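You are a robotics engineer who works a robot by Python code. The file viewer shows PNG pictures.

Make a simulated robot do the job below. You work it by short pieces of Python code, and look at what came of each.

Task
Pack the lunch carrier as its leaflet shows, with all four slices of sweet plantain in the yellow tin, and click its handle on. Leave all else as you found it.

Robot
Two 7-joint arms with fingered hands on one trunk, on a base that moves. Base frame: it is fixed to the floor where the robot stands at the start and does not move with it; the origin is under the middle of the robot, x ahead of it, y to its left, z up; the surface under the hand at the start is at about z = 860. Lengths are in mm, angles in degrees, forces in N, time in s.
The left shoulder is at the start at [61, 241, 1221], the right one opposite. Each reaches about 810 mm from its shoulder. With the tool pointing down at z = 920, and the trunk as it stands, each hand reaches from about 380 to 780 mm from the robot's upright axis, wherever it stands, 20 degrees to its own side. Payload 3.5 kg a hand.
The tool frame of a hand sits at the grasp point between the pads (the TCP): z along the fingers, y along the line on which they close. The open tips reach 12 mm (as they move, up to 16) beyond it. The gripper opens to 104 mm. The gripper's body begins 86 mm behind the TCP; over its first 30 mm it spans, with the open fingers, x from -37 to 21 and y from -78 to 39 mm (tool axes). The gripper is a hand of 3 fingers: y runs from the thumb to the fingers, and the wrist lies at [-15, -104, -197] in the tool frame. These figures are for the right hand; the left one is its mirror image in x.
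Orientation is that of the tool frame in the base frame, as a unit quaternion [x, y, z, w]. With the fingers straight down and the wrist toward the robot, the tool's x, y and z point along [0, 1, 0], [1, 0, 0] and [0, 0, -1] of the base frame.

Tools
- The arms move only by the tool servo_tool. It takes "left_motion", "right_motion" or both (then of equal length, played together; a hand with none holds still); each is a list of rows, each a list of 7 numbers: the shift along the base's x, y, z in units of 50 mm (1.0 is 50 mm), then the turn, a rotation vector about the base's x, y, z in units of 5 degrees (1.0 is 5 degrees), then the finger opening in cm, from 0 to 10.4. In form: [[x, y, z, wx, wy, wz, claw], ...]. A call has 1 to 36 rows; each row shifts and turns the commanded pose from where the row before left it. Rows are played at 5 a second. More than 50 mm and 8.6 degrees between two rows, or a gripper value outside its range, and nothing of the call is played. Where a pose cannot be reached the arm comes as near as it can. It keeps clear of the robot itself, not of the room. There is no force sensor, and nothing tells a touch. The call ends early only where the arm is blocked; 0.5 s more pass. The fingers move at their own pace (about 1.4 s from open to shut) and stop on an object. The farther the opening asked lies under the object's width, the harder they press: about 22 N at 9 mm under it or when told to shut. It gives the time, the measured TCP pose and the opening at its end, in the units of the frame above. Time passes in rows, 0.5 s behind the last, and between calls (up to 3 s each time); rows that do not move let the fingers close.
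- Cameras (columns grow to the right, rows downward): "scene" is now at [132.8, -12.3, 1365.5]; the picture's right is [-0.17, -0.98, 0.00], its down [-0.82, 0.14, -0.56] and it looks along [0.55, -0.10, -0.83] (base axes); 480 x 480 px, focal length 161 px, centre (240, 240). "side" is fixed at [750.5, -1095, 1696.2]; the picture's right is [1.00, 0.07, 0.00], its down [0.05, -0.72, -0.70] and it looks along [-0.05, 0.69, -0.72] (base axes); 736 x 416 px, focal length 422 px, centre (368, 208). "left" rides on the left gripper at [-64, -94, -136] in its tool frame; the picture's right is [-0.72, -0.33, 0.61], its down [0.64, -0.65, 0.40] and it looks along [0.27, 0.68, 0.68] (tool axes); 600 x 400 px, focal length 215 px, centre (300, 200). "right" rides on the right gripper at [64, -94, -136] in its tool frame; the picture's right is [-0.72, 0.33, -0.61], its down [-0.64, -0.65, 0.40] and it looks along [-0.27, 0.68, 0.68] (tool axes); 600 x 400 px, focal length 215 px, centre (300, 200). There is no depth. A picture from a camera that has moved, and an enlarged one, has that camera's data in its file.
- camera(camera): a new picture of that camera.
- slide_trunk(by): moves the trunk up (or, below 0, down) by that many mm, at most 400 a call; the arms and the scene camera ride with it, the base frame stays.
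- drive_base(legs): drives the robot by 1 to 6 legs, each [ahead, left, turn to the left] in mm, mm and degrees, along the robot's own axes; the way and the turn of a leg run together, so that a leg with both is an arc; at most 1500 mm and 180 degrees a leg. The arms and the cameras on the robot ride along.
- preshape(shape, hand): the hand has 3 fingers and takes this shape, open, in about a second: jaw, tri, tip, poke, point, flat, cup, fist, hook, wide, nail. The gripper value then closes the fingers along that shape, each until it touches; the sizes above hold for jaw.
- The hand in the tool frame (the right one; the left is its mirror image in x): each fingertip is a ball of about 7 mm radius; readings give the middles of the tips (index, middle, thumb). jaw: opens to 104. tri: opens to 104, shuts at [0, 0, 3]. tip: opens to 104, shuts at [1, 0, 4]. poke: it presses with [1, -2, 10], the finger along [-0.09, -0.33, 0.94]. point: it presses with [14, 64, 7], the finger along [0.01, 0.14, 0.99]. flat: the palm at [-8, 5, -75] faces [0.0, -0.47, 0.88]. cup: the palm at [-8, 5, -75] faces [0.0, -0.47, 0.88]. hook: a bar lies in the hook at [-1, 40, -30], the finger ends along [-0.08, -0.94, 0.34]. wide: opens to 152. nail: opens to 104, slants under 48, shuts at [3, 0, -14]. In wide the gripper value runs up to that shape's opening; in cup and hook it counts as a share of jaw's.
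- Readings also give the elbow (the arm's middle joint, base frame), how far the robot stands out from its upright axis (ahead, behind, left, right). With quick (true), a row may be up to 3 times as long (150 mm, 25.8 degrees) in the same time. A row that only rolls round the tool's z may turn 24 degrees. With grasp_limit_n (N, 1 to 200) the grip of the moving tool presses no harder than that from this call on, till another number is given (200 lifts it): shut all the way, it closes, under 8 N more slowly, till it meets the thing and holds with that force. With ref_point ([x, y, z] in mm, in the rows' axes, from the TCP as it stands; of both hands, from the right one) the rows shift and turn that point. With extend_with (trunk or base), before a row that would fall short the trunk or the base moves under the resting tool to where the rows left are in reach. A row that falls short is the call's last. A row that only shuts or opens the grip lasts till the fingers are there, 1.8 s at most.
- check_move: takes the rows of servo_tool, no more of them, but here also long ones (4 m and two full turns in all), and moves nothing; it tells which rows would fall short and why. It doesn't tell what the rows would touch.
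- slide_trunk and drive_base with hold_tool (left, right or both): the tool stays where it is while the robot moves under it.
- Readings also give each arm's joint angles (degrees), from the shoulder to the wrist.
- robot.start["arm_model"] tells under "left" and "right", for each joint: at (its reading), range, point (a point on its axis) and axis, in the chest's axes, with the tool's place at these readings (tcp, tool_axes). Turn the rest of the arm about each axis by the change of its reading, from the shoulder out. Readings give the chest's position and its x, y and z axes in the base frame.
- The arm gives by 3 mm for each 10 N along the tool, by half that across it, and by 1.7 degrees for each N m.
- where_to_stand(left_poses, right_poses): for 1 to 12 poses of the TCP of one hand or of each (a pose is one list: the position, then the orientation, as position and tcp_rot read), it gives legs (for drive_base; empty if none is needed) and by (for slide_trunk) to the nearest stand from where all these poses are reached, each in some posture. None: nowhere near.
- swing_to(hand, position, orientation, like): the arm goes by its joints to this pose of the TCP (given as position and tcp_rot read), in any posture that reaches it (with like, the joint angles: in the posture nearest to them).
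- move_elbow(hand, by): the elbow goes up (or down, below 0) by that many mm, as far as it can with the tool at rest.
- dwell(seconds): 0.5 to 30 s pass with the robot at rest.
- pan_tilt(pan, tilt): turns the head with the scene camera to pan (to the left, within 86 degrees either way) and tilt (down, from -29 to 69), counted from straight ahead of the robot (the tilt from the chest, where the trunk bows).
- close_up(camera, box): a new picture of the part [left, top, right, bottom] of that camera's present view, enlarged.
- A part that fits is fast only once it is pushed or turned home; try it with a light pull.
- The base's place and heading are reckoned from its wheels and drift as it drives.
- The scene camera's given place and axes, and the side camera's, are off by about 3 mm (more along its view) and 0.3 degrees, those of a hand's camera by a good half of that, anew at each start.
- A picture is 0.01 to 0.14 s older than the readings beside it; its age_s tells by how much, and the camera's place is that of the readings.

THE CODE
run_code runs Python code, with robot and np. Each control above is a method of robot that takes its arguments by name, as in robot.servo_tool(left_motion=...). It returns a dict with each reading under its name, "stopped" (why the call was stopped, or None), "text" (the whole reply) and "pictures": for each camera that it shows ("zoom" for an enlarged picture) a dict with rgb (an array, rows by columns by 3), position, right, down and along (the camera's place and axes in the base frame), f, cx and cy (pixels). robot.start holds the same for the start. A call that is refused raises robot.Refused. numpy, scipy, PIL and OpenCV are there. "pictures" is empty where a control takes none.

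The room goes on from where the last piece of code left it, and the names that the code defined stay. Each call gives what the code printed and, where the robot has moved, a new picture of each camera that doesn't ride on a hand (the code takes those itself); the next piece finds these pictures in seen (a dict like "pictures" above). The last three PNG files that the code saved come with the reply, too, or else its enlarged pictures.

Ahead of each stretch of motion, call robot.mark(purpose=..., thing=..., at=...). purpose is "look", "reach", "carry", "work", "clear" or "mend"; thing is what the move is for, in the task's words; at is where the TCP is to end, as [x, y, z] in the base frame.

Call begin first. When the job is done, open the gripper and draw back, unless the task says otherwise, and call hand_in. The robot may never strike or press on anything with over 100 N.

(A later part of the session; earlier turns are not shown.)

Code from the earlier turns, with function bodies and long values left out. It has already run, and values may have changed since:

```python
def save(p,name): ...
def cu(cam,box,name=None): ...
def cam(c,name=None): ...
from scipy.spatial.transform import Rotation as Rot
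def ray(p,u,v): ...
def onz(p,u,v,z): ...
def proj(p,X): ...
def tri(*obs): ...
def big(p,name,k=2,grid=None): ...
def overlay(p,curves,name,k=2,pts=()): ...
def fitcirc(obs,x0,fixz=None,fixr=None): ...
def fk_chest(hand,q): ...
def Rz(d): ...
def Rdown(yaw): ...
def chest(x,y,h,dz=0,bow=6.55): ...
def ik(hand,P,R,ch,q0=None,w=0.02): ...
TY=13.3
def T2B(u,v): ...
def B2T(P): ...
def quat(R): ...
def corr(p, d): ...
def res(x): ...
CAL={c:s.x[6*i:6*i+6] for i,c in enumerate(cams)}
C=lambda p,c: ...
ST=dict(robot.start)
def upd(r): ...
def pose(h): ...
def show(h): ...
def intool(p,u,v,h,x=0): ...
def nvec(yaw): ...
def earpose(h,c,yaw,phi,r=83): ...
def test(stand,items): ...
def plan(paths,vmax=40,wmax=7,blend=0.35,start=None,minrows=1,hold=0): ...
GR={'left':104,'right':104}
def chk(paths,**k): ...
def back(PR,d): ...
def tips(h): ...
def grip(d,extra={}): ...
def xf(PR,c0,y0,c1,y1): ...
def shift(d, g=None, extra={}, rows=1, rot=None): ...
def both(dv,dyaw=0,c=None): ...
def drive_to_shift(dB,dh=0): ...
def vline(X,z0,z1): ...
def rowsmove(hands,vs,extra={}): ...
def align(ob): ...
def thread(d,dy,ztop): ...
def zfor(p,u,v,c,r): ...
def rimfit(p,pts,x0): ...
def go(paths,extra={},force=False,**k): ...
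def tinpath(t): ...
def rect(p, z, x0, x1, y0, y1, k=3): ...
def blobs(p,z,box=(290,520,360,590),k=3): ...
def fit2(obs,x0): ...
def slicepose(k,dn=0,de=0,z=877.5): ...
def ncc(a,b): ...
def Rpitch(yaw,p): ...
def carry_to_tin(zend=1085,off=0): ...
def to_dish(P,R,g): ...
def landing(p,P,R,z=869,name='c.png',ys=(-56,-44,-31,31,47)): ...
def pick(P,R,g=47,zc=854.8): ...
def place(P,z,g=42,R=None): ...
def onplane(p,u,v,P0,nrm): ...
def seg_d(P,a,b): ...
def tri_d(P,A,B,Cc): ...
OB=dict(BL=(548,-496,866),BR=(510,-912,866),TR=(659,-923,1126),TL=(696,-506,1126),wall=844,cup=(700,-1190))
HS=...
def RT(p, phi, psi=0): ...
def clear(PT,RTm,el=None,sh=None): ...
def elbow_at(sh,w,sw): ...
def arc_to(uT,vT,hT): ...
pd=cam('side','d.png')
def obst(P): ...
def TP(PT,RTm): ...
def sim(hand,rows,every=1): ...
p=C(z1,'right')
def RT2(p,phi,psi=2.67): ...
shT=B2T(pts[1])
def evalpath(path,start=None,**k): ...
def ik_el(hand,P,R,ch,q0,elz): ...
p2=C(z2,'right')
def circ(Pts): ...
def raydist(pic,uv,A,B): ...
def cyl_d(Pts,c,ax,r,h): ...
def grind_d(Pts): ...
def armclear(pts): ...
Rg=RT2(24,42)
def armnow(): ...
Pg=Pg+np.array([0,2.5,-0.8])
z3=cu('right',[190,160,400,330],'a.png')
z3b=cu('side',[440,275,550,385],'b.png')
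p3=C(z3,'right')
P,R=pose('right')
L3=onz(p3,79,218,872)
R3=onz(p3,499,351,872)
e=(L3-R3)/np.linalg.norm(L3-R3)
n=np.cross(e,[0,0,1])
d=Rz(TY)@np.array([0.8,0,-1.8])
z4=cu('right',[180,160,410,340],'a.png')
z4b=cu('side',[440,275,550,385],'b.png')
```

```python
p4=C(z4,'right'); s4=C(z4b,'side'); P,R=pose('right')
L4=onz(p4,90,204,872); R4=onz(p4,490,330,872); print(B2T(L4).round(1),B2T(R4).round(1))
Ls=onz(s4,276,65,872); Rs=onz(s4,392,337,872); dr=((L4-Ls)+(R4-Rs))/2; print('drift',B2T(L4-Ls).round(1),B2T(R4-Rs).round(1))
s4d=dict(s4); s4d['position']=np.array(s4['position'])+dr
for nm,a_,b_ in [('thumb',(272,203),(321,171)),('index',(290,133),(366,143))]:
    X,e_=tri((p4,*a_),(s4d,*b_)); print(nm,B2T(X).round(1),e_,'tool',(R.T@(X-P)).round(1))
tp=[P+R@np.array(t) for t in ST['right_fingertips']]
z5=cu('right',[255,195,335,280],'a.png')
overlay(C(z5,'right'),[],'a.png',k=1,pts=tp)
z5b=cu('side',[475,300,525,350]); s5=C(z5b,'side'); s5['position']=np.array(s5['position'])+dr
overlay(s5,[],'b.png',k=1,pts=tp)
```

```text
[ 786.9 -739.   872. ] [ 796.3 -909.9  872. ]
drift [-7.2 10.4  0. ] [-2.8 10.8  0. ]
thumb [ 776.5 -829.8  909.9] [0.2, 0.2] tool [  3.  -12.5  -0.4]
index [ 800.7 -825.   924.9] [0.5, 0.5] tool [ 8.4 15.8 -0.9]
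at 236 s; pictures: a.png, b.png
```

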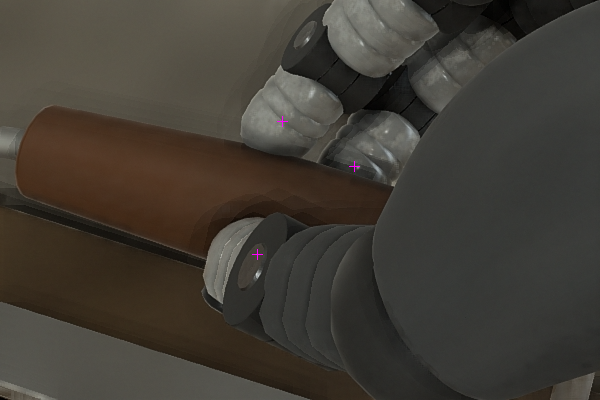

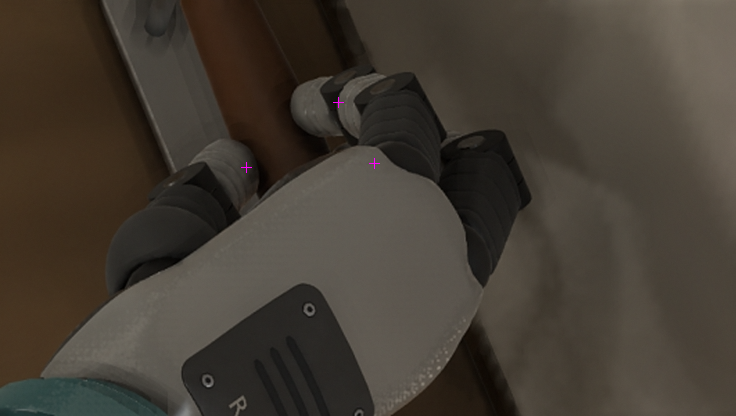

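```python
P,R=pose('right'); Rg=Rz(-TY)@R
ringT0=[R.T@(L4-P),R.T@(R4-P)]; print(np.round(ringT0,1))
path=[(*TP([788,-835,921],Rg),0),(*TP([788,-868,937],Rg),0),(*TP([781,-905,962],Rg),0)]
evalpath(path,vmax=14,wmax=3)
robot.mark(purpose='carry',thing='handle',at=[380.,-47.,1140.])
r=go({'right':path},vmax=14,wmax=3); armnow(); print(ST['right_fingertips'])
pr5=cam('right','r.png'); z6=cu('right',[180,160,410,340],'a.png')
```

```text
[[ 43.  -14.6  90. ]
 [-84.7 -12.8 -23.8]]
[ 788. -833.  917.] {'leaf': 23, 'rib': 26, 'wall': 8, 'grind': 47, 'cup': 175, 'table': 36} (29, 'upper')
[ 788. -840.  923.] {'leaf': 20, 'rib': 33, 'wall': 8, 'grind': 52, 'cup': 171, 'table': 42} (33, 'fore')
[ 788. -851.  929.] {'leaf': 18, 'rib': 44, 'wall': 8, 'grind': 59, 'cup': 165, 'table': 47} (37, 'fore')
[ 788. -862.  934.] {'leaf': 16, 'rib': 55, 'wall': 8, 'grind': 66, 'cup': 157, 'table': 53} (41, 'fore')
[ 787. -873.  940.] {'leaf': 14, 'rib': 65, 'wall': 9, 'grind': 68, 'cup': 149, 'table': 59} (45, 'fore')
[ 785. -883.  947.] {'leaf': 14, 'rib': 75, 'wall': 11, 'grind': 69, 'cup': 141, 'table': 66} (49, 'fore')
[ 783. -893.  954.] {'leaf': 17, 'rib': 85, 'wall': 13, 'grind': 71, 'cup': 135, 'table': 72} (53, 'fore')
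[ 782. -901.  959.] {'leaf': 21, 'rib': 93, 'wall': 14, 'grind': 73, 'cup': 130, 'table': 78} (56, 'fore')
[ 781. -905.  962.] {'leaf': 23, 'rib': 97, 'wall': 15, 'grind': 75, 'cup': 128, 'table': 81} (58, 'fore')
  err right [ 0.7 -0.9  0.6] 0.2 | right [ 968.9 -702.   962.6] yaw 15.9 z [ 0.104  0.724 -0.681] grip 1.1 q [29.6, 60.4, -49.1, 80.1, -37.8, -15.7, 148.5] elbow [734.3, -1101.1, 1163.5] t 238.3
TCP T [ 781.4 -906.1  962.6] el [  461. -1240.  1163.] [ 29.6  60.4 -49.1  80.1 -37.8 -15.7 148.5] grinder gap (113, 88)
[[6.5, 10.5, 3.9], [-10.9, 12.6, 4.1], [-0.2, -4.1, 3.0]]
at 238 s; pictures: scene, side, r.png, a.png
```

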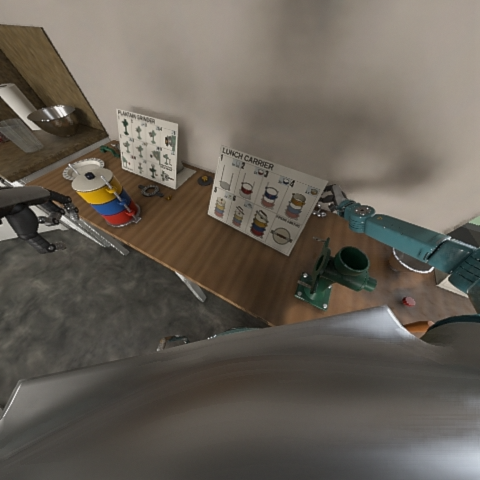

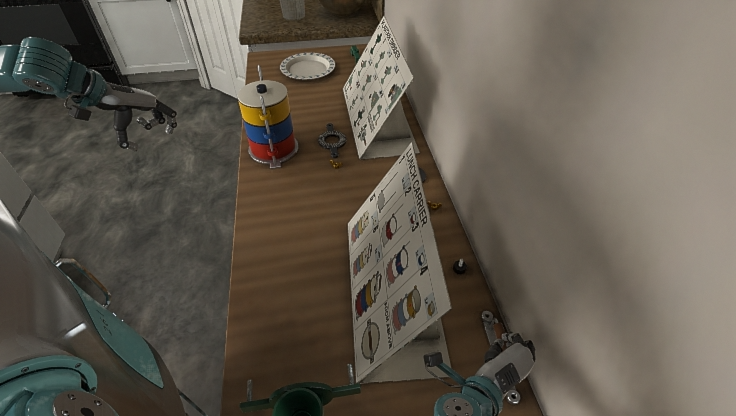

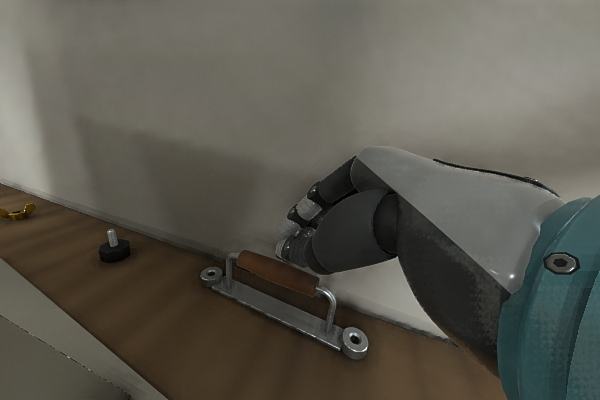

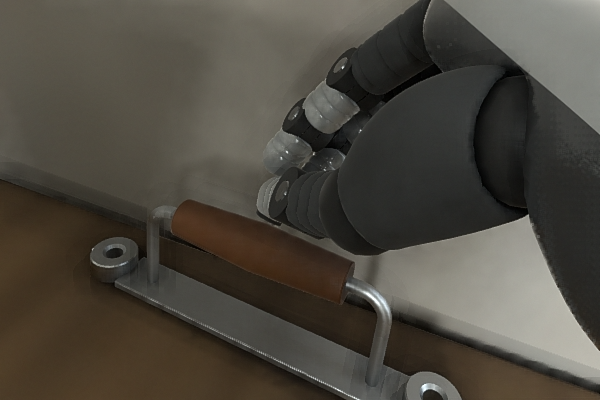

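```python
z7=cu('right',[190,235,380,370],'a.png'); z7b=cu('side',[450,295,560,416],'b.png')
```

```text
at 238 s; pictures: a.png, b.png
```

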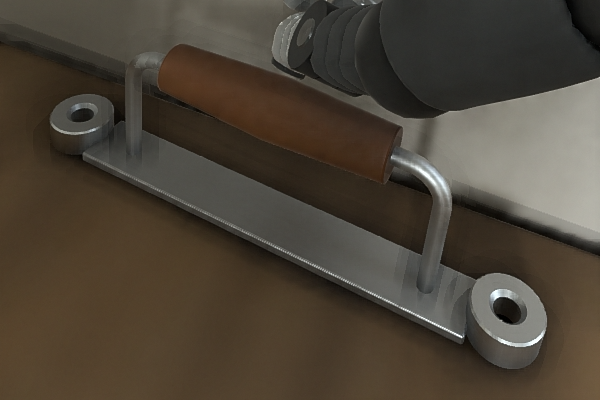

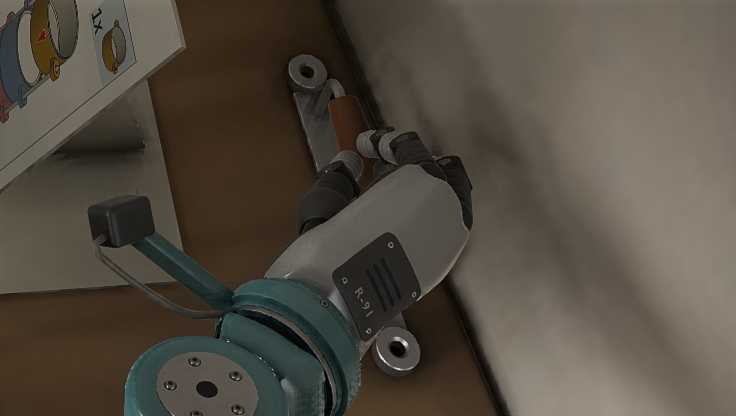

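```python
p7=C(z7,'right'); s7=C(z7b,'side')
L7=B2T(onz(p7,82,112,872)); R7=B2T(onz(p7,508,305,872)); print(L7.round(1),R7.round(1),np.linalg.norm(L7-R7).round(1),((L7+R7)/2).round(1),np.degrees(np.arctan2(-(L7-R7)[0],(L7-R7)[1])).round(2))
Ls7=B2T(onz(s7,307,71,872)); Rs7=B2T(onz(s7,398,349,872)); print(Ls7.round(1),Rs7.round(1),(L7-Ls7).round(1),(R7-Rs7).round(1))
for uv in [(0,45),(50,61),(480,217),(600,256)]: print('edge',B2T(onz(p7,*uv,861)).round(1))
for uv in [(325,0),(360,90),(447,300),(500,412)]: print('side edge',(B2T(onz(s7,*uv,861))+(R7-Rs7)).round(1))
e=(L7-R7)/np.linalg.norm(L7-R7); n=np.cross(e,[0,0,1])
for uv in [(162,72),(275,110),(396,153)]:
    o,d=ray(p7,*uv); o=B2T(o); d=B2T(d); t=((L7-o)@n)/(d@n); print((o+t*d).round(1))
# grip radius at middle and ends
def rd(pic,uv,A,B):
    o,d=ray(pic,*uv); o=B2T(o); d=B2T(d); e=(B-A)/np.linalg.norm(B-A); n=np.cross(d,e); n/=np.linalg.norm(n); return round(float((o-A)@n),1)
A=L7+[0,0,39];B=R7+[0,0,39]
print([rd(p7,uv,A,B) for uv in [(181,45),(160,89),(283,76),(258,137),(403,127),(384,182)]])
z8=cu('right',[370,285,500,375],'a.png')
```

```text
[ 806.2 -801.6  872. ] [ 797.3 -974.4  872. ] 173.1 [ 801.7 -888.   872. ] -2.96
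[ 810.  -812.7  872. ] [ 798.2 -984.5  872. ] [-3.8 11.1  0. ] [-0.9 10.1  0. ]
edge [ 835.4 -726.2  861. ]
edge [ 837.  -755.2  861. ]
edge [ 839. -961.  861.]
edge [  841.5 -1005.1   861. ]
side edge [ 844.3 -748.4  861. ]
side edge [ 841.9 -815.4  861. ]
side edge [ 840.1 -949.8  861. ]
side edge [  842.8 -1011.7   861. ]
[ 804.2 -840.8  907. ]
[ 801.7 -887.7  910.1]
[ 799.5 -931.   912.1]
[-8.1, 8.4, -10.6, 10.5, -8.9, 8.4]
at 238 s; pictures: a.png
```

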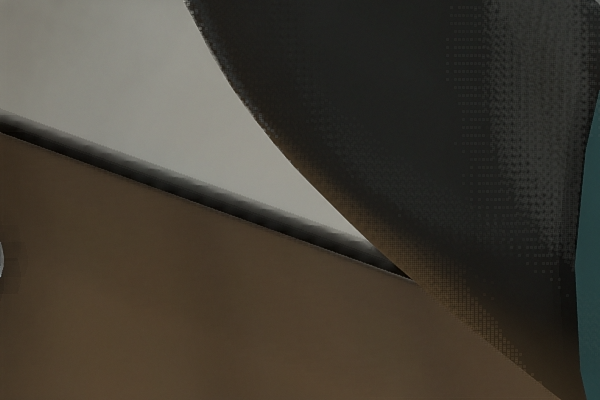

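```python
print(CAL['right'])
s3=C(z3b,'side'); drT=np.array([-0.5,11.5,0]); P3=np.array([789.5,-831.3,914.]); R3m=RT2(24,42)
for zz in (935,945,955,965):
    X=B2T(onz(s3,463,185,zz))+drT; print(zz,(X-P3).round(1),'tool',(R3m.T@(X-P3)).round(1))
OB['wall']=844
Hc=np.array([805.7,-886.7,909.5]); hy=-3.1
def gpose(p_,phi,dv=-4,ro=0,n=-0.5,y=2.0):
    Rm=RT2(p_,phi,hy)@Rz(ro); a=Rz(hy)@np.array([0,1,0.]); R0_=RT2(p_,phi,hy); yv=R0_[:,1]; nv=np.cross(yv,a); nv*=np.sign(nv[2])
    return Hc+a*dv-y*yv-n*nv, Rm
ch=(np.array(ST['chest position']),np.array(ST['chest axes']).T); q0=np.array(ST['right_joint angles'],float)
for p_ in (36,42,48):
  for phi in (20,28,36,44):
    Pm,Rm=gpose(p_,phi); P_,R_=TP(Pm,Rm); c=clear(Pm,Rm); w=Pm+Rm@np.array([-15,-104,-197.])
    s_=''
    for ez in (1110,1150):
        q,e,pp_=ik_el('right',P_,R_,ch,q0,ez); s_+=f' | {q.round().astype(int).tolist()} {armclear(pp_)}'
    print(p_,phi,'w',w.round(),'wall',c['wall'][0],'leaf',c['leaf'],'rib',c['rib'][0],'tab',c['table'][0],s_)
```

```text
[ 1.14109756  0.56099626 -0.21901407 -0.01084323  0.08926614 -0.02569719]
935 [ 52.3 -30.6  21. ] tool [-25.5  55.  -20.9]
945 [ 47.6 -35.3  31. ] tool [-21.4  54.5 -32.3]
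955 [ 42.8 -40.1  41. ] tool [-17.3  54.  -43.6]
965 [ 38.  -44.9  51. ] tool [-13.2  53.5 -55. ]
36 20 w [ 610. -962.  993.] wall 7 leaf (35, 'cam') rib 11 tab 23  | [34, 44, -53, 71, -36, -44, 122] (31, 21) | [49, 48, -80, 71, -29, -50, 136] (63, 28)
36 28 w [ 616. -986.  983.] wall 6 leaf (35, 'cam') rib 32 tab 23  | [32, 45, -51, 69, -46, -36, 137] (37, 25) | [47, 50, -81, 69, -40, -44, 151] (69, 44)
36 36 w [  624. -1009.   969.] wall 5 leaf (38, 'cam') rib 53 tab 23  | [31, 46, -51, 65, -63, -30, 158] (40, 30) | [47, 50, -83, 65, -53, -41, 170] (71, 55)
36 44 w [  635. -1029.   954.] wall 3 leaf (45, 'cam') rib 73 tab 23  | [32, 45, -54, 58, -86, -29, 187] (38, 33) | [49, 49, -90, 58, -67, -42, 192] (66, 57)
42 20 w [ 602. -961.  973.] wall 10 leaf (39, 'cam') rib 11 tab 20  | [35, 43, -59, 68, -45, -48, 132] (27, 16) | [51, 46, -89, 68, -35, -56, 145] (55, 24)
42 28 w [ 609. -986.  963.] wall 9 leaf (39, 'cam') rib 32 tab 20  | [34, 44, -58, 65, -56, -41, 147] (33, 20) | [50, 48, -90, 65, -45, -51, 158] (61, 40)
42 36 w [  619. -1009.   951.] wall 7 leaf (41, 'cam') rib 53 tab 21  | [33, 45, -58, 61, -71, -37, 167] (34, 26) | [51, 48, -94, 61, -56, -49, 176] (61, 50)
42 44 w [  631. -1029.   937.] wall 6 leaf (49, 'cam') rib 73 tab 21  | [35, 44, -62, 53, -89, -37, 191] (31, 29) | [53, 46, -103, 53, -65, -51, 196] (54, 53)
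48 20 w [ 596. -961.  951.] wall 11 leaf (44, 'cam') rib 11 tab 19  | [38, 42, -67, 63, -52, -53, 141] (22, 11) | [55, 43, -99, 63, -37, -63, 152] (44, 19)
48 28 w [ 605. -986.  943.] wall 10 leaf (44, 'cam') rib 31 tab 19  | [37, 43, -66, 61, -63, -48, 155] (26, 16) | [54, 44, -101, 61, -46, -59, 165] (49, 37)
48 36 w [  616. -1009.   932.] wall 9 leaf (47, 'cam') rib 52 tab 19  | [37, 43, -67, 55, -76, -45, 174] (27, 21) | [55, 44, -107, 55, -54, -59, 181] (47, 47)
48 44 w [  629. -1029.   919.] wall 9 leaf (55, 'cam') rib 73 tab 19  | [39, 42, -72, 47, -89, -47, 194] (22, 22) | [59, 40, -124, 47, -54, -63, 201] (35, 47)
at 238 s; pictures: none, as the robot has not moved
```

```python
Pm,Rm=gpose(37,29); a_=Rz(hy)@np.array([0,1,0.]); nv=np.cross(Rm[:,1],a_); nv*=np.sign(nv[2]); print(Pm,nv)
path=[(*TP(Pm+nv*40+np.array([0,-6,0]),RT2(33,33,-1.5)),36),(*TP(Pm+nv*18,Rm),36)]
evalpath(path+[(*TP(Pm,Rm),36)],vmax=10,wmax=3)
robot.mark(purpose='mend',thing='handle',at=[float(x) for x in TP(Pm,Rm)[0]])
r=go({'right':path},vmax=10,wmax=3,hold=2); armnow(); print(ST['right_fingertips'])
z9=cu('right',[190,180,380,350],'a.png'); z9b=cu('side',[450,295,560,416],'b.png')
```

```text
[ 803.58828388 -890.59149544  908.69568771] [-0.60093437  0.03254544  0.79863551]
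[ 781. -905.  961.] {'leaf': 21, 'rib': 95, 'wall': 19, 'grind': 72, 'cup': 129, 'table': 79} (56, 'fore')
[ 781. -904.  957.] {'leaf': 16, 'rib': 89, 'wall': 21, 'grind': 65, 'cup': 133, 'table': 75} (51, 'fore')
[ 781. -901.  953.] {'leaf': 9, 'rib': 80, 'wall': 22, 'grind': 56, 'cup': 140, 'table': 70} (45, 'fore')
[ 780. -899.  949.] {'leaf': 4, 'rib': 71, 'wall': 24, 'grind': 47, 'cup': 147, 'table': 65} (39, 'fore')
[ 780. -897.  945.] {'leaf': 0, 'rib': 63, 'wall': 26, 'grind': 39, 'cup': 155, 'table': 60} (33, 'fore')
[ 781. -895.  940.] {'leaf': 1, 'rib': 54, 'wall': 26, 'grind': 34, 'cup': 162, 'table': 55} (28, 'fore')
[ 785. -893.  933.] {'leaf': 8, 'rib': 45, 'wall': 23, 'grind': 32, 'cup': 166, 'table': 47} (22, 'fore')
[ 791. -891.  925.] {'leaf': 16, 'rib': 37, 'wall': 18, 'grind': 28, 'cup': 169, 'table': 39} (17, 'fore')
[ 797. -890.  918.] {'leaf': 25, 'rib': 34, 'wall': 13, 'grind': 29, 'cup': 169, 'table': 31} (15, 'fore')
[ 801. -890.  912.] {'leaf': 28, 'rib': 34, 'wall': 8, 'grind': 31, 'cup': 166, 'table': 25} (13, 'fore')
[ 804. -891.  909.] {'leaf': 29, 'rib': 35, 'wall': 6, 'grind': 32, 'cup': 165, 'table': 22} (12, 'fore')
  err right [-0.2  2.6 -0.8] 0.3 | right [ 976.1 -681.2  922.3] yaw 10.2 z [ 0.43   0.574 -0.697] grip 34.5 q [30.9, 47.6, -52.5, 74.1, -45.3, -38.7, 136.8] elbow [718.7, -1053.7, 1115.7] t 240.6
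TCP T [ 793.2 -887.5  922.3] el [  457. -1191.  1116.] [ 30.9  47.6 -52.5  74.1 -45.3 -38.7 136.8] grinder gap (51, 30)
[[5.5, 24.8, 4.3], [-10.5, 24.4, 4.4], [-1.5, -26.2, 3.4]]
at 241 s; pictures: scene, side, a.png, b.png
```

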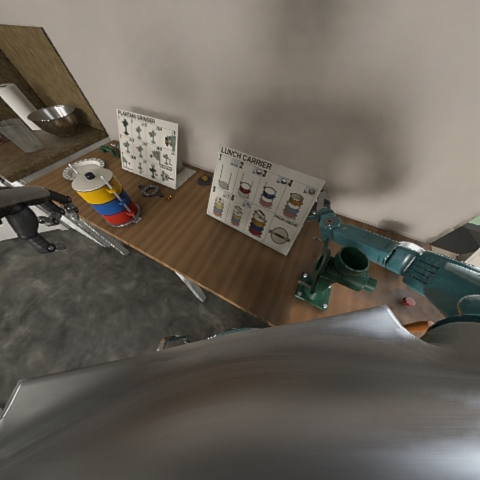

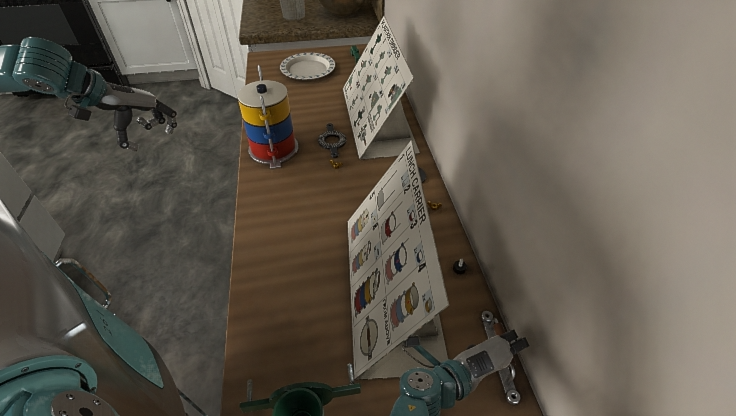

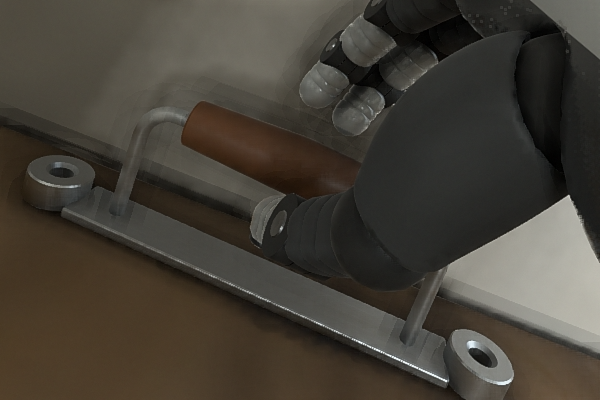

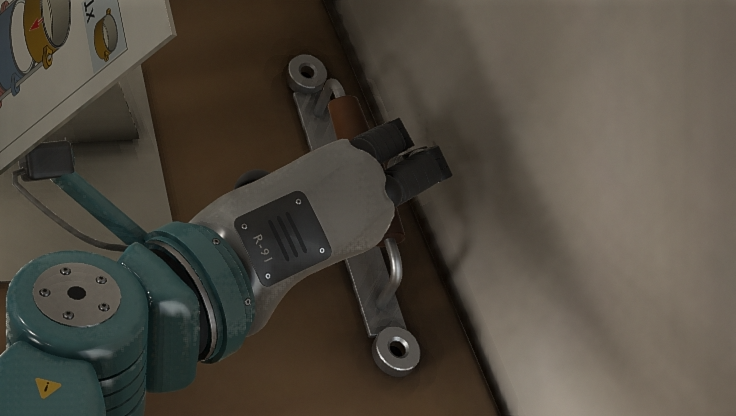

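```python
def CR(p_):
    q_=dict(C(p_,'right')); q_['position']=np.array(q_['position'])+4.5*np.array(q_['along']); return q_
p9=CR(z9)
L9=B2T(onz(p9,62,171,870.4)); R9=B2T(onz(p9,480,354,870.4)); print(L9.round(1),R9.round(1),np.linalg.norm(L9-R9).round(1),((L9+R9)/2).round(1),np.degrees(np.arctan2(-(L9-R9)[0],(L9-R9)[1])).round(2))
for uv in [(190,124),(290,165)]:
    print('miss of the planned axis',rd(p9,uv,Hc+a_*50,Hc-a_*50))
print([rd(p9,uv,Hc+a_*50,Hc-a_*50) for uv in [(200,102),(182,143),(300,136),(272,188)]])
sd=C(seen['side'],'side'); sd0=C(pd,'side')
zl=cu('side',[335,130,465,395],'b.png')
ov=[np.array([TP(Hc+a_*t,np.eye(3))[0] for t in np.linspace(-41,41,30)])]
overlay(p9,ov,'a.png',k=1,pts=[pose('right')[0]+pose('right')[1]@np.array(t) for t in ST['right_fingertips']])
for nm,o_,n_,zz in [('TR',(451,310),(448,305.5),1126),('BR',(357,383),(356,378.5),866),('TL',(413,143),(412,141),1126)]:
    print(nm,(B2T(onz(sd,*n_,zz))-B2T(onz(sd0,*o_,zz))).round(1))
```

```text
[ 808.4 -799.2  870.4] [ 799.7 -970.7  870.4] 171.8 [ 804.1 -885.   870.4] -2.9
miss of the planned axis 1.3
miss of the planned axis 1.0
[-7.6, 8.7, -10.0, 10.9]
TR [-2.2  8.3  0. ]
BR [-0.7  9.   0. ]
TL [-0.5  7.5  0. ]
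at 241 s; pictures: b.png, a.png
```

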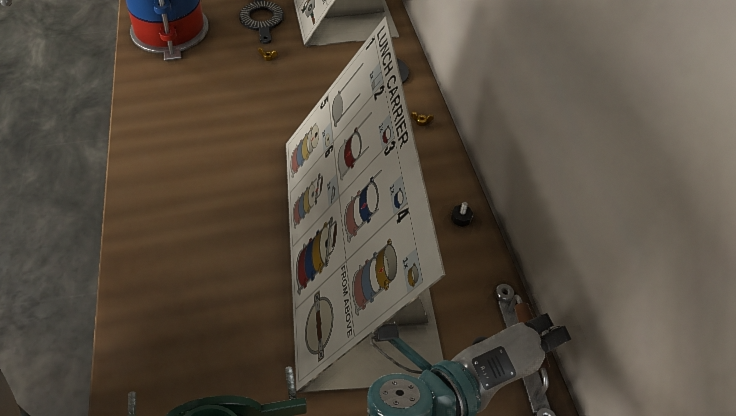

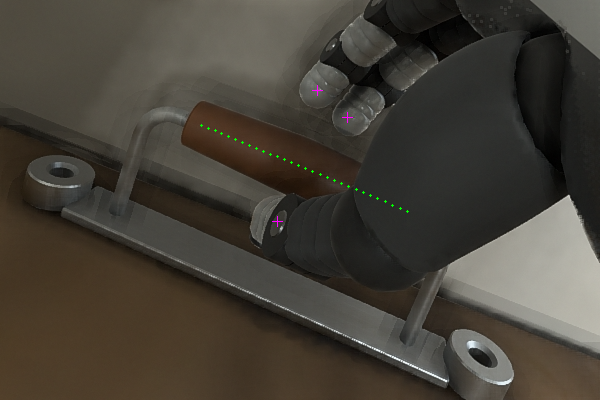

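```python
for k in ('BL','BR','TR','TL'): OB[k]=tuple(np.array(OB[k])+[-1,8,0])
HS[17,3]=34
Pm=Pm+np.array([-0.7,1,0])
r=go({'right':[(*TP(Pm,Rm),36)]},vmax=8,wmax=3); armnow(); print(ST['right_fingertips'])
z10=cu('right',[235,180,345,295],'a.png'); z10b=cu('side',[450,295,560,416],'b.png')
p10=CR(z10); P,R=pose('right'); tp=[P+R@np.array(t) for t in ST['right_fingertips']]
overlay(p10,ov,'a.png',k=1,pts=tp)
for t in tp: d=B2T(t)-Hc; print('y',round(d@Rm[:,1],1),'n',round(d@nv,1),'a',round(d@a_,1))
```

```text
err right [ 1.  -1.   0.3] 0.4 | right [ 987. -682.  909.] yaw 10.1 z [ 0.437  0.566 -0.698] grip 34.5 q [31.7, 45.0, -52.2, 68.2, -49.2, -36.4, 139.9] elbow [715.3, -1043.1, 1109.2] t 241.7
TCP T [ 803.6 -890.8  909. ] el [  456. -1180.  1109.] [ 31.7  45.  -52.2  68.2 -49.2 -36.4 139.9] grinder gap (37, 24)
[[5.5, 24.8, 4.3], [-10.5, 24.4, 4.4], [-1.5, -26.2, 3.4]]
y 23.0 n -0.3 a 2.7
y 22.6 n -8.1 a -11.3
y -28.0 n -3.1 a -3.8
at 242 s; pictures: scene, side, b.png, a.png
```

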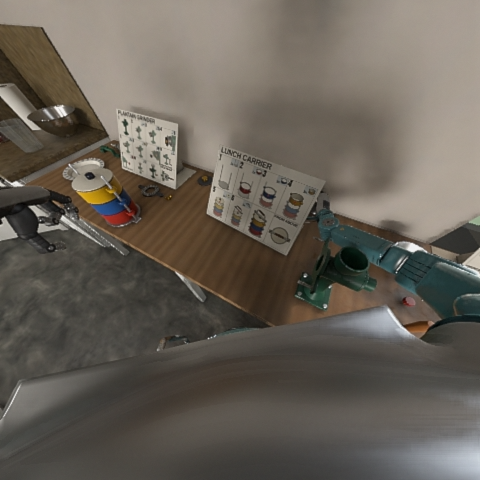

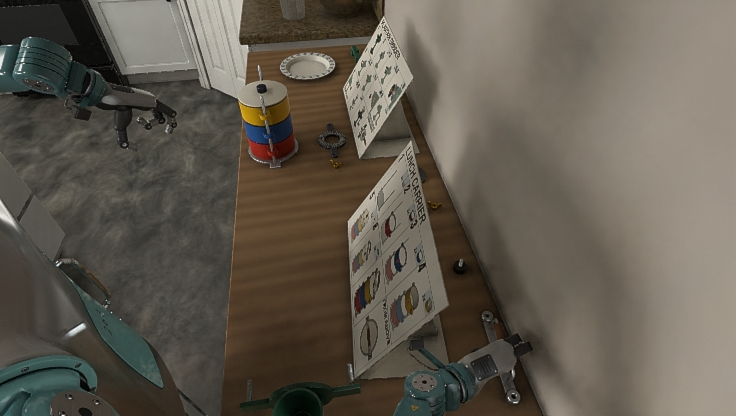

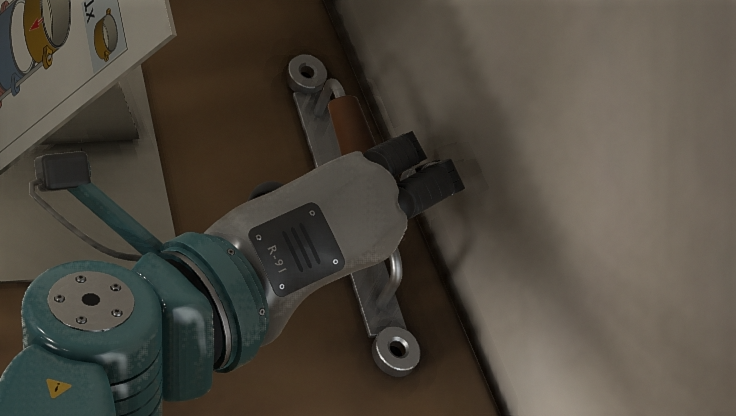

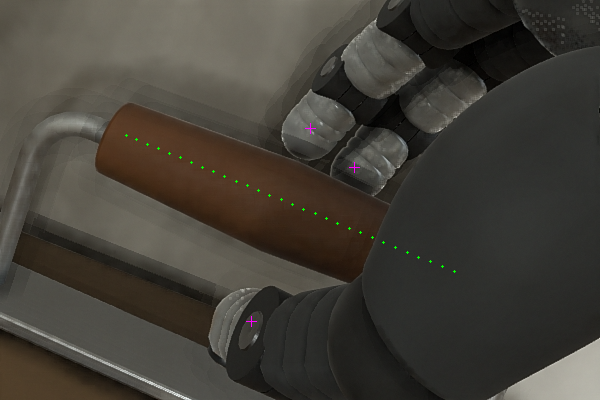

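```python
r=grip({'right':0},extra={'grasp_limit_n':18}); armnow()
z11=cu('right',[235,180,345,295]); z11c=cu('right',[180,180,390,360],'c.png'); z11b=cu('side',[450,295,560,416],'b.png')
p11=CR(z11); P,R=pose('right'); tp=[P+R@np.array(t) for t in ST['right_fingertips']]
overlay(p11,ov,'a.png',k=1,pts=tp)
for t in tp: d=B2T(t)-Hc; print('y',round(d@Rm[:,1],1),'n',round(d@nv,1),'a',round(d@a_,1))
```

```text
right [ 986.8 -681.6  909. ] yaw 10.1 z [ 0.437  0.566 -0.698] grip 16.8 q [31.7, 45.0, -52.2, 68.2, -49.2, -36.4, 139.9] elbow [715.1, -1040.2, 1110.1] t 243.4
   tips [[5.4, 15.7, 4.5], [-10.4, 13.9, 3.8], [0.2, -13.8, 1.7]]
TCP T [ 803.5 -890.3  909. ] el [  457. -1177.  1110.] [ 31.7  45.  -52.2  68.2 -49.2 -36.4 139.9] grinder gap (37, 24)
y 13.8 n -0.5 a 3.1
y 12.0 n -7.5 a -11.1
y -15.7 n -0.7 a -2.7
at 243 s; pictures: scene, side, c.png, b.png, a.png
```

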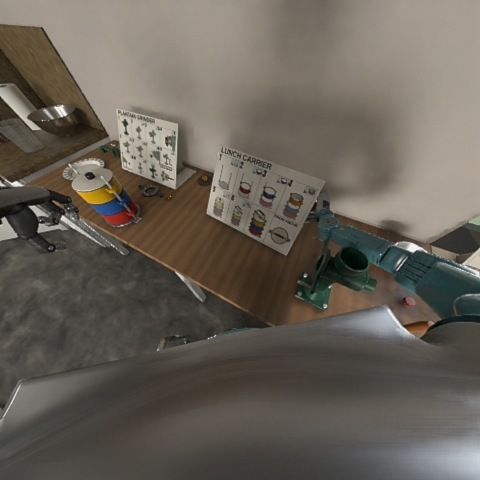

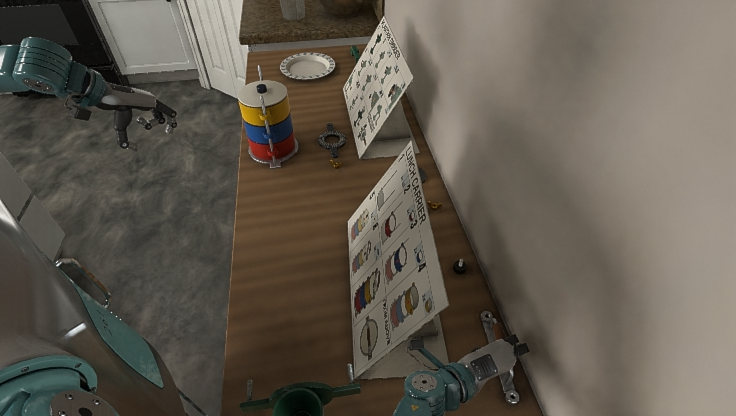

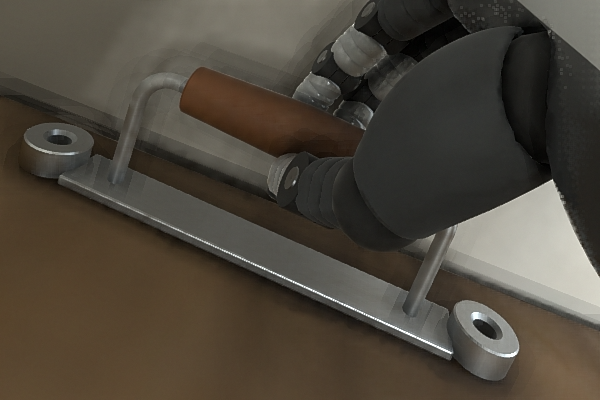

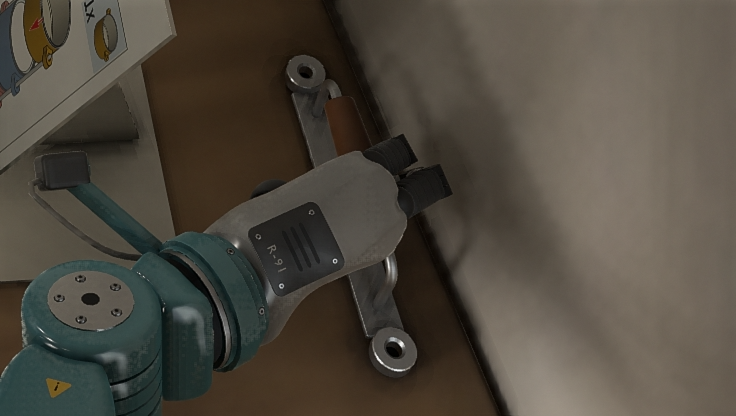

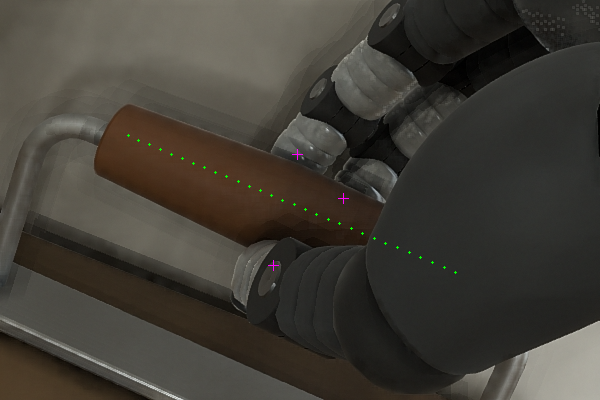

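```python
Rh=Rz(-TY)@pose('right')[1]; Ph=B2T(pose('right')[0])
ex=[[801,-897,920],[798,-935,935],[790,-965,985],[775,-975,1080],[740,-975,1225]]
path=[(*TP(w,Rh),0) for w in ex]
evalpath(path,vmax=22,wmax=3)
print(robot.check_move(**plan({'right':path},vmax=22))['text'])
ch=(np.array(ST['chest position']),np.array(ST['chest axes']).T); q=np.array(ST['right_joint angles'],float)
for w,ez in zip(ex,(1120,1135,1180,1260,1350)):
    q,e,pp_=ik_el('right',*TP(w,Rh),ch,q,ez); print(w,q.round(),round(e,1),B2T(pp_[3]).round(),armclear(pp_))
```

```text
[ 802. -895.  916.] {'leaf': 24, 'rib': 30, 'wall': 8, 'grind': 33, 'cup': 165, 'table': 30} (16, 'fore')
[ 800. -909.  925.] {'leaf': 19, 'rib': 44, 'wall': 10, 'grind': 40, 'cup': 157, 'table': 38} (19, 'fore')
[ 798. -929.  933.] {'leaf': 21, 'rib': 64, 'wall': 12, 'grind': 46, 'cup': 142, 'table': 47} (25, 'fore')
[ 796. -943.  949.] {'leaf': 22, 'rib': 78, 'wall': 14, 'grind': 47, 'cup': 134, 'table': 62} (32, 'fore')
[ 793. -954.  967.] {'leaf': 25, 'rib': 89, 'wall': 17, 'grind': 50, 'cup': 131, 'table': 81} (40, 'fore')
[ 790. -963.  986.] {'leaf': 28, 'rib': 98, 'wall': 20, 'grind': 56, 'cup': 132, 'table': 100} (47, 'fore')
[ 786. -967. 1007.] {'leaf': 30, 'rib': 103, 'wall': 23, 'grind': 64, 'cup': 140, 'table': 121} (56, 'fore')
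[ 783. -970. 1029.] {'leaf': 33, 'rib': 107, 'wall': 27, 'grind': 69, 'cup': 151, 'table': 142} (65, 'fore')
[ 780. -972. 1050.] {'leaf': 38, 'rib': 113, 'wall': 30, 'grind': 77, 'cup': 163, 'table': 164} (71, 'fore')
[ 776. -974. 1072.] {'leaf': 45, 'rib': 121, 'wall': 34, 'grind': 82, 'cup': 177, 'table': 185} (73, 'fore')
[ 772. -975. 1093.] {'leaf': 54, 'rib': 131, 'wall': 38, 'grind': 84, 'cup': 192, 'table': 207} (76, 'fore')
[ 767. -975. 1114.] {'leaf': 66, 'rib': 143, 'wall': 43, 'grind': 87, 'cup': 208, 'table': 228} (78, 'wrist')
[ 762. -975. 1136.] {'leaf': 81, 'rib': 157, 'wall': 48, 'grind': 90, 'cup': 225, 'table': 249} (81, 'wrist')
[ 756. -975. 1157.] {'leaf': 94, 'rib': 172, 'wall': 53, 'grind': 95, 'cup': 243, 'table': 270} (87, 'wrist')
[ 751. -975. 1178.] {'leaf': 98, 'rib': 181, 'wall': 59, 'grind': 103, 'cup': 261, 'table': 292} (95, 'wrist')
[ 746. -975. 1199.] {'leaf': 106, 'rib': 188, 'wall': 64, 'grind': 113, 'cup': 280, 'table': 313} (106, 'wrist')
[ 742. -975. 1216.] {'leaf': 114, 'rib': 196, 'wall': 68, 'grind': 122, 'cup': 295, 'table': 330} (116, 'wrist')
[ 740. -975. 1225.] {'leaf': 118, 'rib': 200, 'wall': 70, 'grind': 127, 'cup': 302, 'table': 338} (121, 'wrist')
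every row is in reach
right fingertips at the last pose, as now bent (base frame): [[956.0, -771.0, 1234.0], [962.0, -785.0, 1227.0], [934.0, -781.0, 1215.0]]
[801, -897, 920] [ 32.  48. -54.  72. -46. -38. 139.] 0.0 [  459. -1189.  1120.] (54, 34)
[798, -935, 935] [ 27.  55. -50.  79. -45. -38. 140.] 0.0 [  454. -1226.  1135.] (87, 52)
[790, -965, 985] [ 25.  67. -50.  92. -36. -41. 138.] 0.0 [  457. -1267.  1180.] (139, 76)
[775, -975, 1080] [ 44.  82. -67. 109. -20. -47. 133.] 0.0 [  462. -1298.  1260.] (179, 103)
[740, -975, 1225] [ 15. 100. -20. 126.   8. -51. 119.] 0.0 [  438. -1322.  1350.] (204, 172)
at 243 s; pictures: scene, side
```

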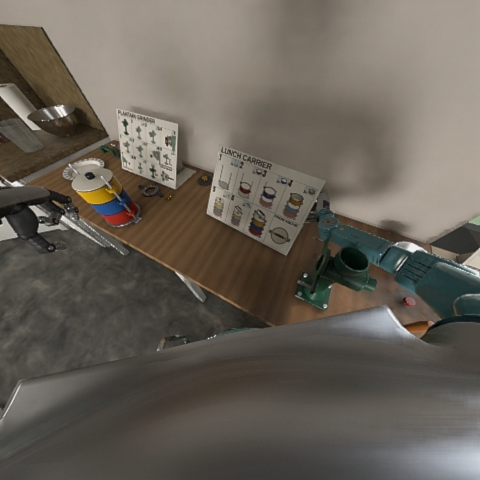

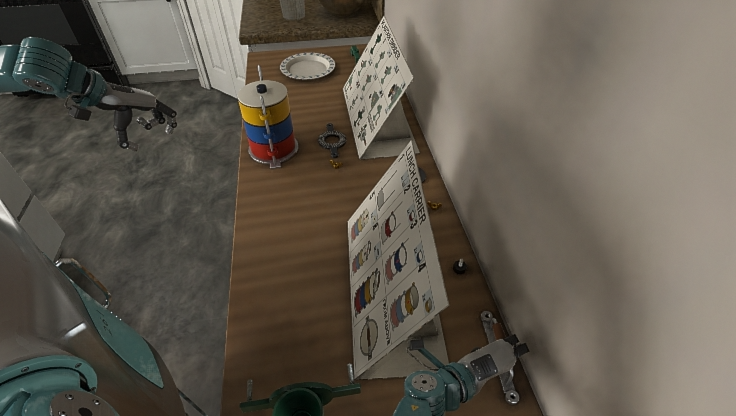

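```python
robot.mark(purpose='carry',thing='handle',at=[380.,-47.,1140.])
r=go({'right':path[:2]},vmax=14,wmax=3); armnow(); print(ST['right_fingertips'])
z12c=cu('right',[180,180,390,360],'c.png')
```

```text
err right [ 0.2 -0.2 -0.9] 0.0 | right [ 991.9 -726.5  934.1] yaw 10.1 z [ 0.437  0.566 -0.698] grip 16.8 q [27.8, 55.5, -52.2, 79.2, -44.4, -38.4, 140.4] elbow [726.3, -1086.8, 1136.5] t 245.1
TCP T [ 798.2 -935.2  934.1] el [  457. -1225.  1136.] [ 27.8  55.5 -52.2  79.2 -44.4 -38.4 140.4] grinder gap (89, 52)
[[5.4, 17.0, 4.2], [-11.0, 14.5, 3.2], [0.2, -13.8, 1.7]]
at 245 s; pictures: scene, side, c.png
```

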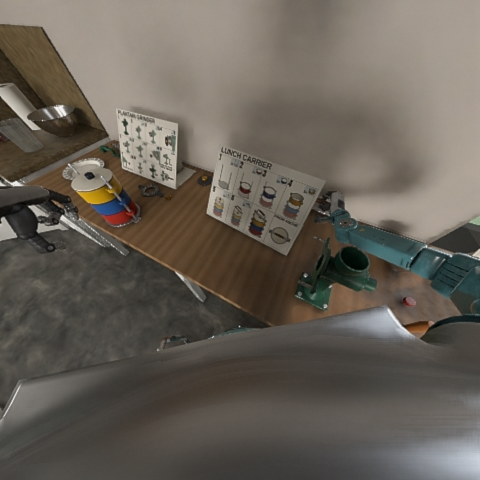

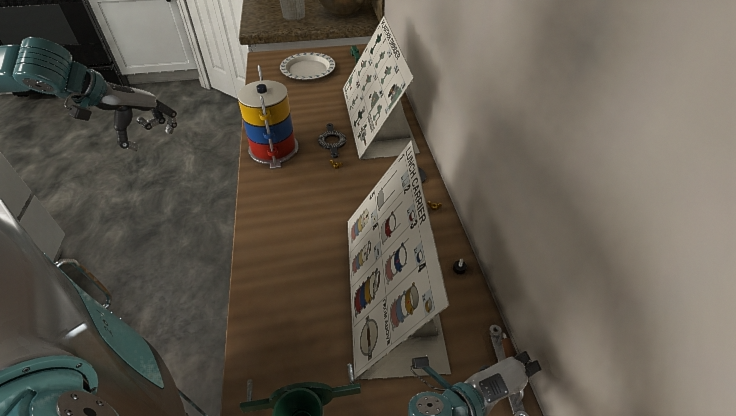

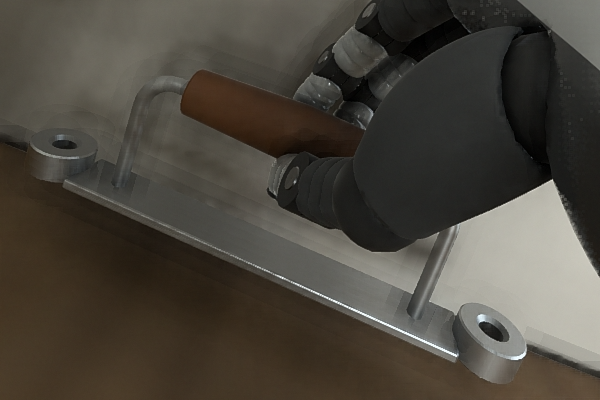

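```python
x0,y0,h0=ST['robot x, y, heading']; c0=np.array(ST['chest position']); Rc0=np.array(ST['chest axes']).T
def chest_at(uT,vT,hT,dz=0):
    Rr=Rz(hT+TY-h0); return (np.r_[T2B(uT,vT),dz]+Rr@(c0-np.array([x0,y0,0])), Rr@Rc0)
def rel_now(P,R,uT,vT,hT):
    Rr=Rz(h0-hT-TY); return np.array([x0,y0,0])+Rr@(P-np.r_[T2B(uT,vT),0]), Rr@R
Rf=Rz(3.1-hy)@Rh
for stand in [(-180,-280,20),(-200,-200,10),(-160,-330,25)]:
    chs=chest_at(*stand)
    for z_ in (1215,1135):
        for ez in (1200,1270,1340):
            q,e,pp_=ik_el('right',*TP([356,-138,z_],Rf),chs,np.array([30,80,-55,110,-20,-45,130.]),ez); print(stand,z_,ez,q.round(),round(e,1),B2T(pp_[3]).round())
    Pq,Rq=rel_now(*TP([356,-138,1220],Rf),*stand); print('now-equivalent',B2T(Pq).round())
```

```text
(-180, -280, 20) 1215 1200 [ 70.  29. -68. 120.   0. -84.  92.] 0.0 [ 221. -519. 1200.]
(-180, -280, 20) 1215 1270 [ 86.  32. -86. 120.   6. -83. 108.] 0.0 [ 236. -529. 1270.]
(-180, -280, 20) 1215 1340 [ 103.   31. -104.  120.   12.  -80.  123.] 0.0 [ 237. -524. 1340.]
(-180, -280, 20) 1135 1200 [ 71.  31. -85. 117.  -8. -79. 108.] 0.0 [ 220. -533. 1200.]
(-180, -280, 20) 1135 1270 [  88.   30. -104.  117.   -3.  -80.  124.] 0.0 [ 237. -521. 1270.]
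(-180, -280, 20) 1135 1340 [ 104.   24. -122.  117.    4.  -80.  141.] 0.0 [ 238. -493. 1340.]
now-equivalent [ 513. -629. 1220.]
(-200, -200, 10) 1215 1200 [ 69.  32. -65. 118.   6. -69.  88.] 0.0 [ 149. -521. 1200.]
(-200, -200, 10) 1215 1270 [ 86.  35. -85. 118.   8. -67. 105.] 0.0 [ 161. -535. 1270.]
(-200, -200, 10) 1215 1340 [ 103.   34. -105.  118.   10.  -65.  121.] 0.0 [ 163. -529. 1340.]
(-200, -200, 10) 1135 1200 [ 70.  34. -82. 115.  -6. -64. 104.] 0.0 [ 144. -533. 1200.]
(-200, -200, 10) 1135 1270 [  88.   34. -103.  115.   -5.  -65.  122.] 0.0 [ 164. -527. 1270.]
(-200, -200, 10) 1135 1340 [ 104.   28. -123.  115.   -3.  -66.  140.] 0.0 [ 171. -500. 1340.]
now-equivalent [ 509. -614. 1220.]
(-160, -330, 25) 1215 1200 [ 71.  24. -69. 119.  -3. -91.  94.] 0.0 [ 260. -510. 1200.]
(-160, -330, 25) 1215 1270 [ 87.  27. -86. 119.   6. -91. 110.] 0.0 [ 276. -518. 1270.]
(-160, -330, 25) 1215 1340 [ 102.   26. -103.  119.   14.  -88.  125.] 0.0 [ 276. -512. 1340.]
(-160, -330, 25) 1135 1200 [ 72.  27. -86. 116.  -9. -87. 110.] 0.0 [ 260. -523. 1200.]
(-160, -330, 25) 1135 1270 [  88.   26. -104.  116.   -1.  -88.  125.] 0.0 [ 276. -510. 1270.]
(-160, -330, 25) 1135 1340 [ 104.   20. -121.  116.    8.  -87.  142.] 0.0 [ 272. -482. 1340.]
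now-equivalent [ 507. -626. 1220.]
at 245 s; pictures: none, as the robot has not moved
```

```python
stand=(-195,-210,11)
Pq,Rq=rel_now(*TP([356,-138,1220],Rf),*stand); print(B2T(Pq).round())
path=[(*TP([790,-965,985],Rh),0),(*TP([775,-975,1080],Rh),0),(*TP([735,-955,1235],Rz(3)@Rh),0),(*TP([620,-790,1235],Rz(18)@Rh),0),(Pq,Rq,0)]
def mingap(path,**k):
    rows=plan({'right':path},**k)['right_motion']; P,R=pose('right'); out={}
    hp=np.array([Rh.T@(a_*t+np.array([0,0,dz])) for t in np.linspace(-90,100,9) for dz in (-40,)])
    for r_ in rows:
        P=P+np.array(r_[:3])*50; R=Rot.from_rotvec(np.radians(np.array(r_[3:6])*5)).as_matrix()@R
        PT=B2T(P); Rm_=Rz(-TY)@R; w=PT+Rm_@np.array([-15,-104,-197.])
        c={k_:v[0] for k_,v in clear(PT,Rm_,elbow_at(shT,w,90),shT).items()}
        c['handle-leaf']=round(obst(PT+hp@Rm_.T)['leaf'].min()-15)
        for k_,v in c.items(): out[k_]=min(out.get(k_,1e9),v)
    return out,len(rows)
g,nr=mingap(path,vmax=34,wmax=4); print(g,nr)
if min(v for k,v in g.items() if k!='wall')>20 and g['wall']>10:
    r=go({'right':path},vmax=34,wmax=4); armnow(); print(ST['right_fingertips'])
    z13c=cu('right',[180,180,390,360],'c.png')
```

```text
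[ 505. -615. 1220.]
{'leaf': 23, 'rib': 77, 'wall': 14, 'grind': 37, 'cup': 128, 'table': 59, 'handle-leaf': 53} 24
  err right [ 0.4 -0.5  1.4] 0.3 | right [ 633.7 -483.  1221.4] yaw 44.3 z [ 0.039  0.714 -0.699] grip 16.1 q [62.3, 27.6, -57.3, 119.2, 4.6, -72.8, 80.4] elbow [725.1, -896.0, 1173.8] t 250.7
TCP T [ 505.6 -615.8 1221.4] el [  500. -1039.  1174.] [ 62.3  27.6 -57.3 119.2   4.6 -72.8  80.4] grinder gap (25, 38)
[[5.4, 15.8, 3.9], [-12.1, 14.1, 3.8], [0.2, -13.8, 1.7]]
at 251 s; pictures: scene, side, c.png
```

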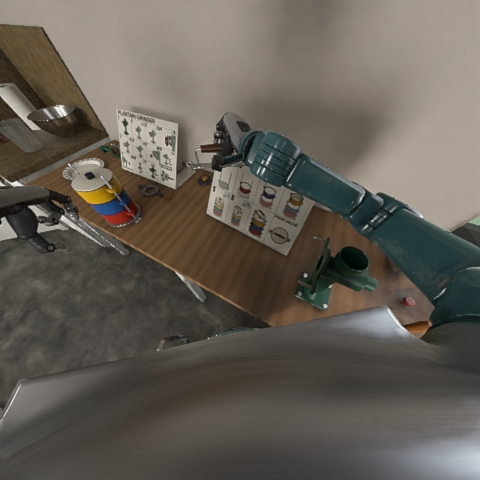

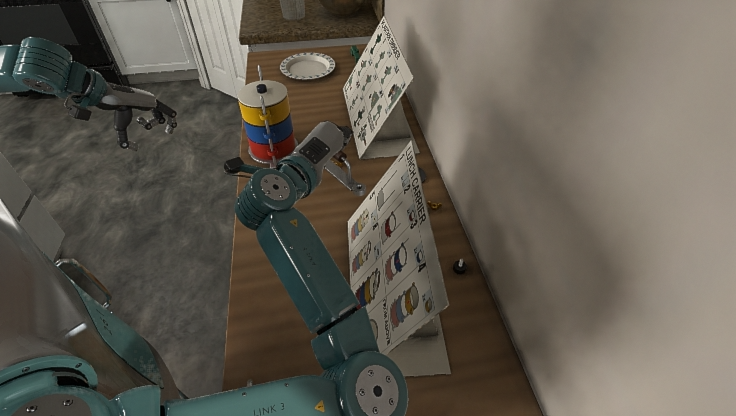

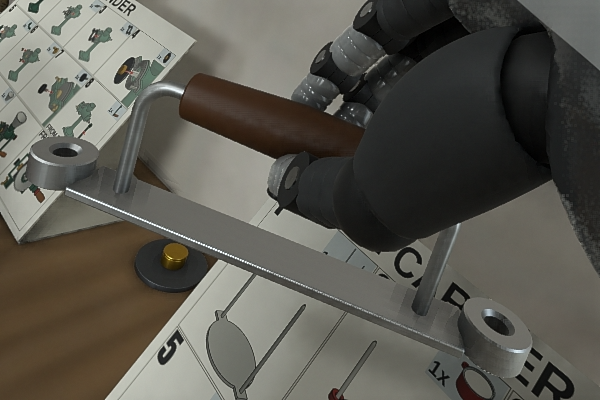

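```python
r=upd(robot.move_elbow(hand='right',by=100)); armnow(); print(ST['right_fingertips'],ST['right_grip_width'])
zl2=cu('side',[335,130,465,395],'b.png'); z14c=cu('right',[180,180,390,360],'c.png')
```

```text
TCP T [ 505.7 -616.8 1221.9] el [  533. -1051.  1271.] [ 87.3  34.8 -85.4 119.2   9.1 -70.2 105.1] grinder gap (122, 138)
[[5.4, 15.8, 3.9], [-12.1, 14.1, 3.8], [0.2, -13.8, 1.7]] 16.0
at 252 s; pictures: scene, side, b.png, c.png
```

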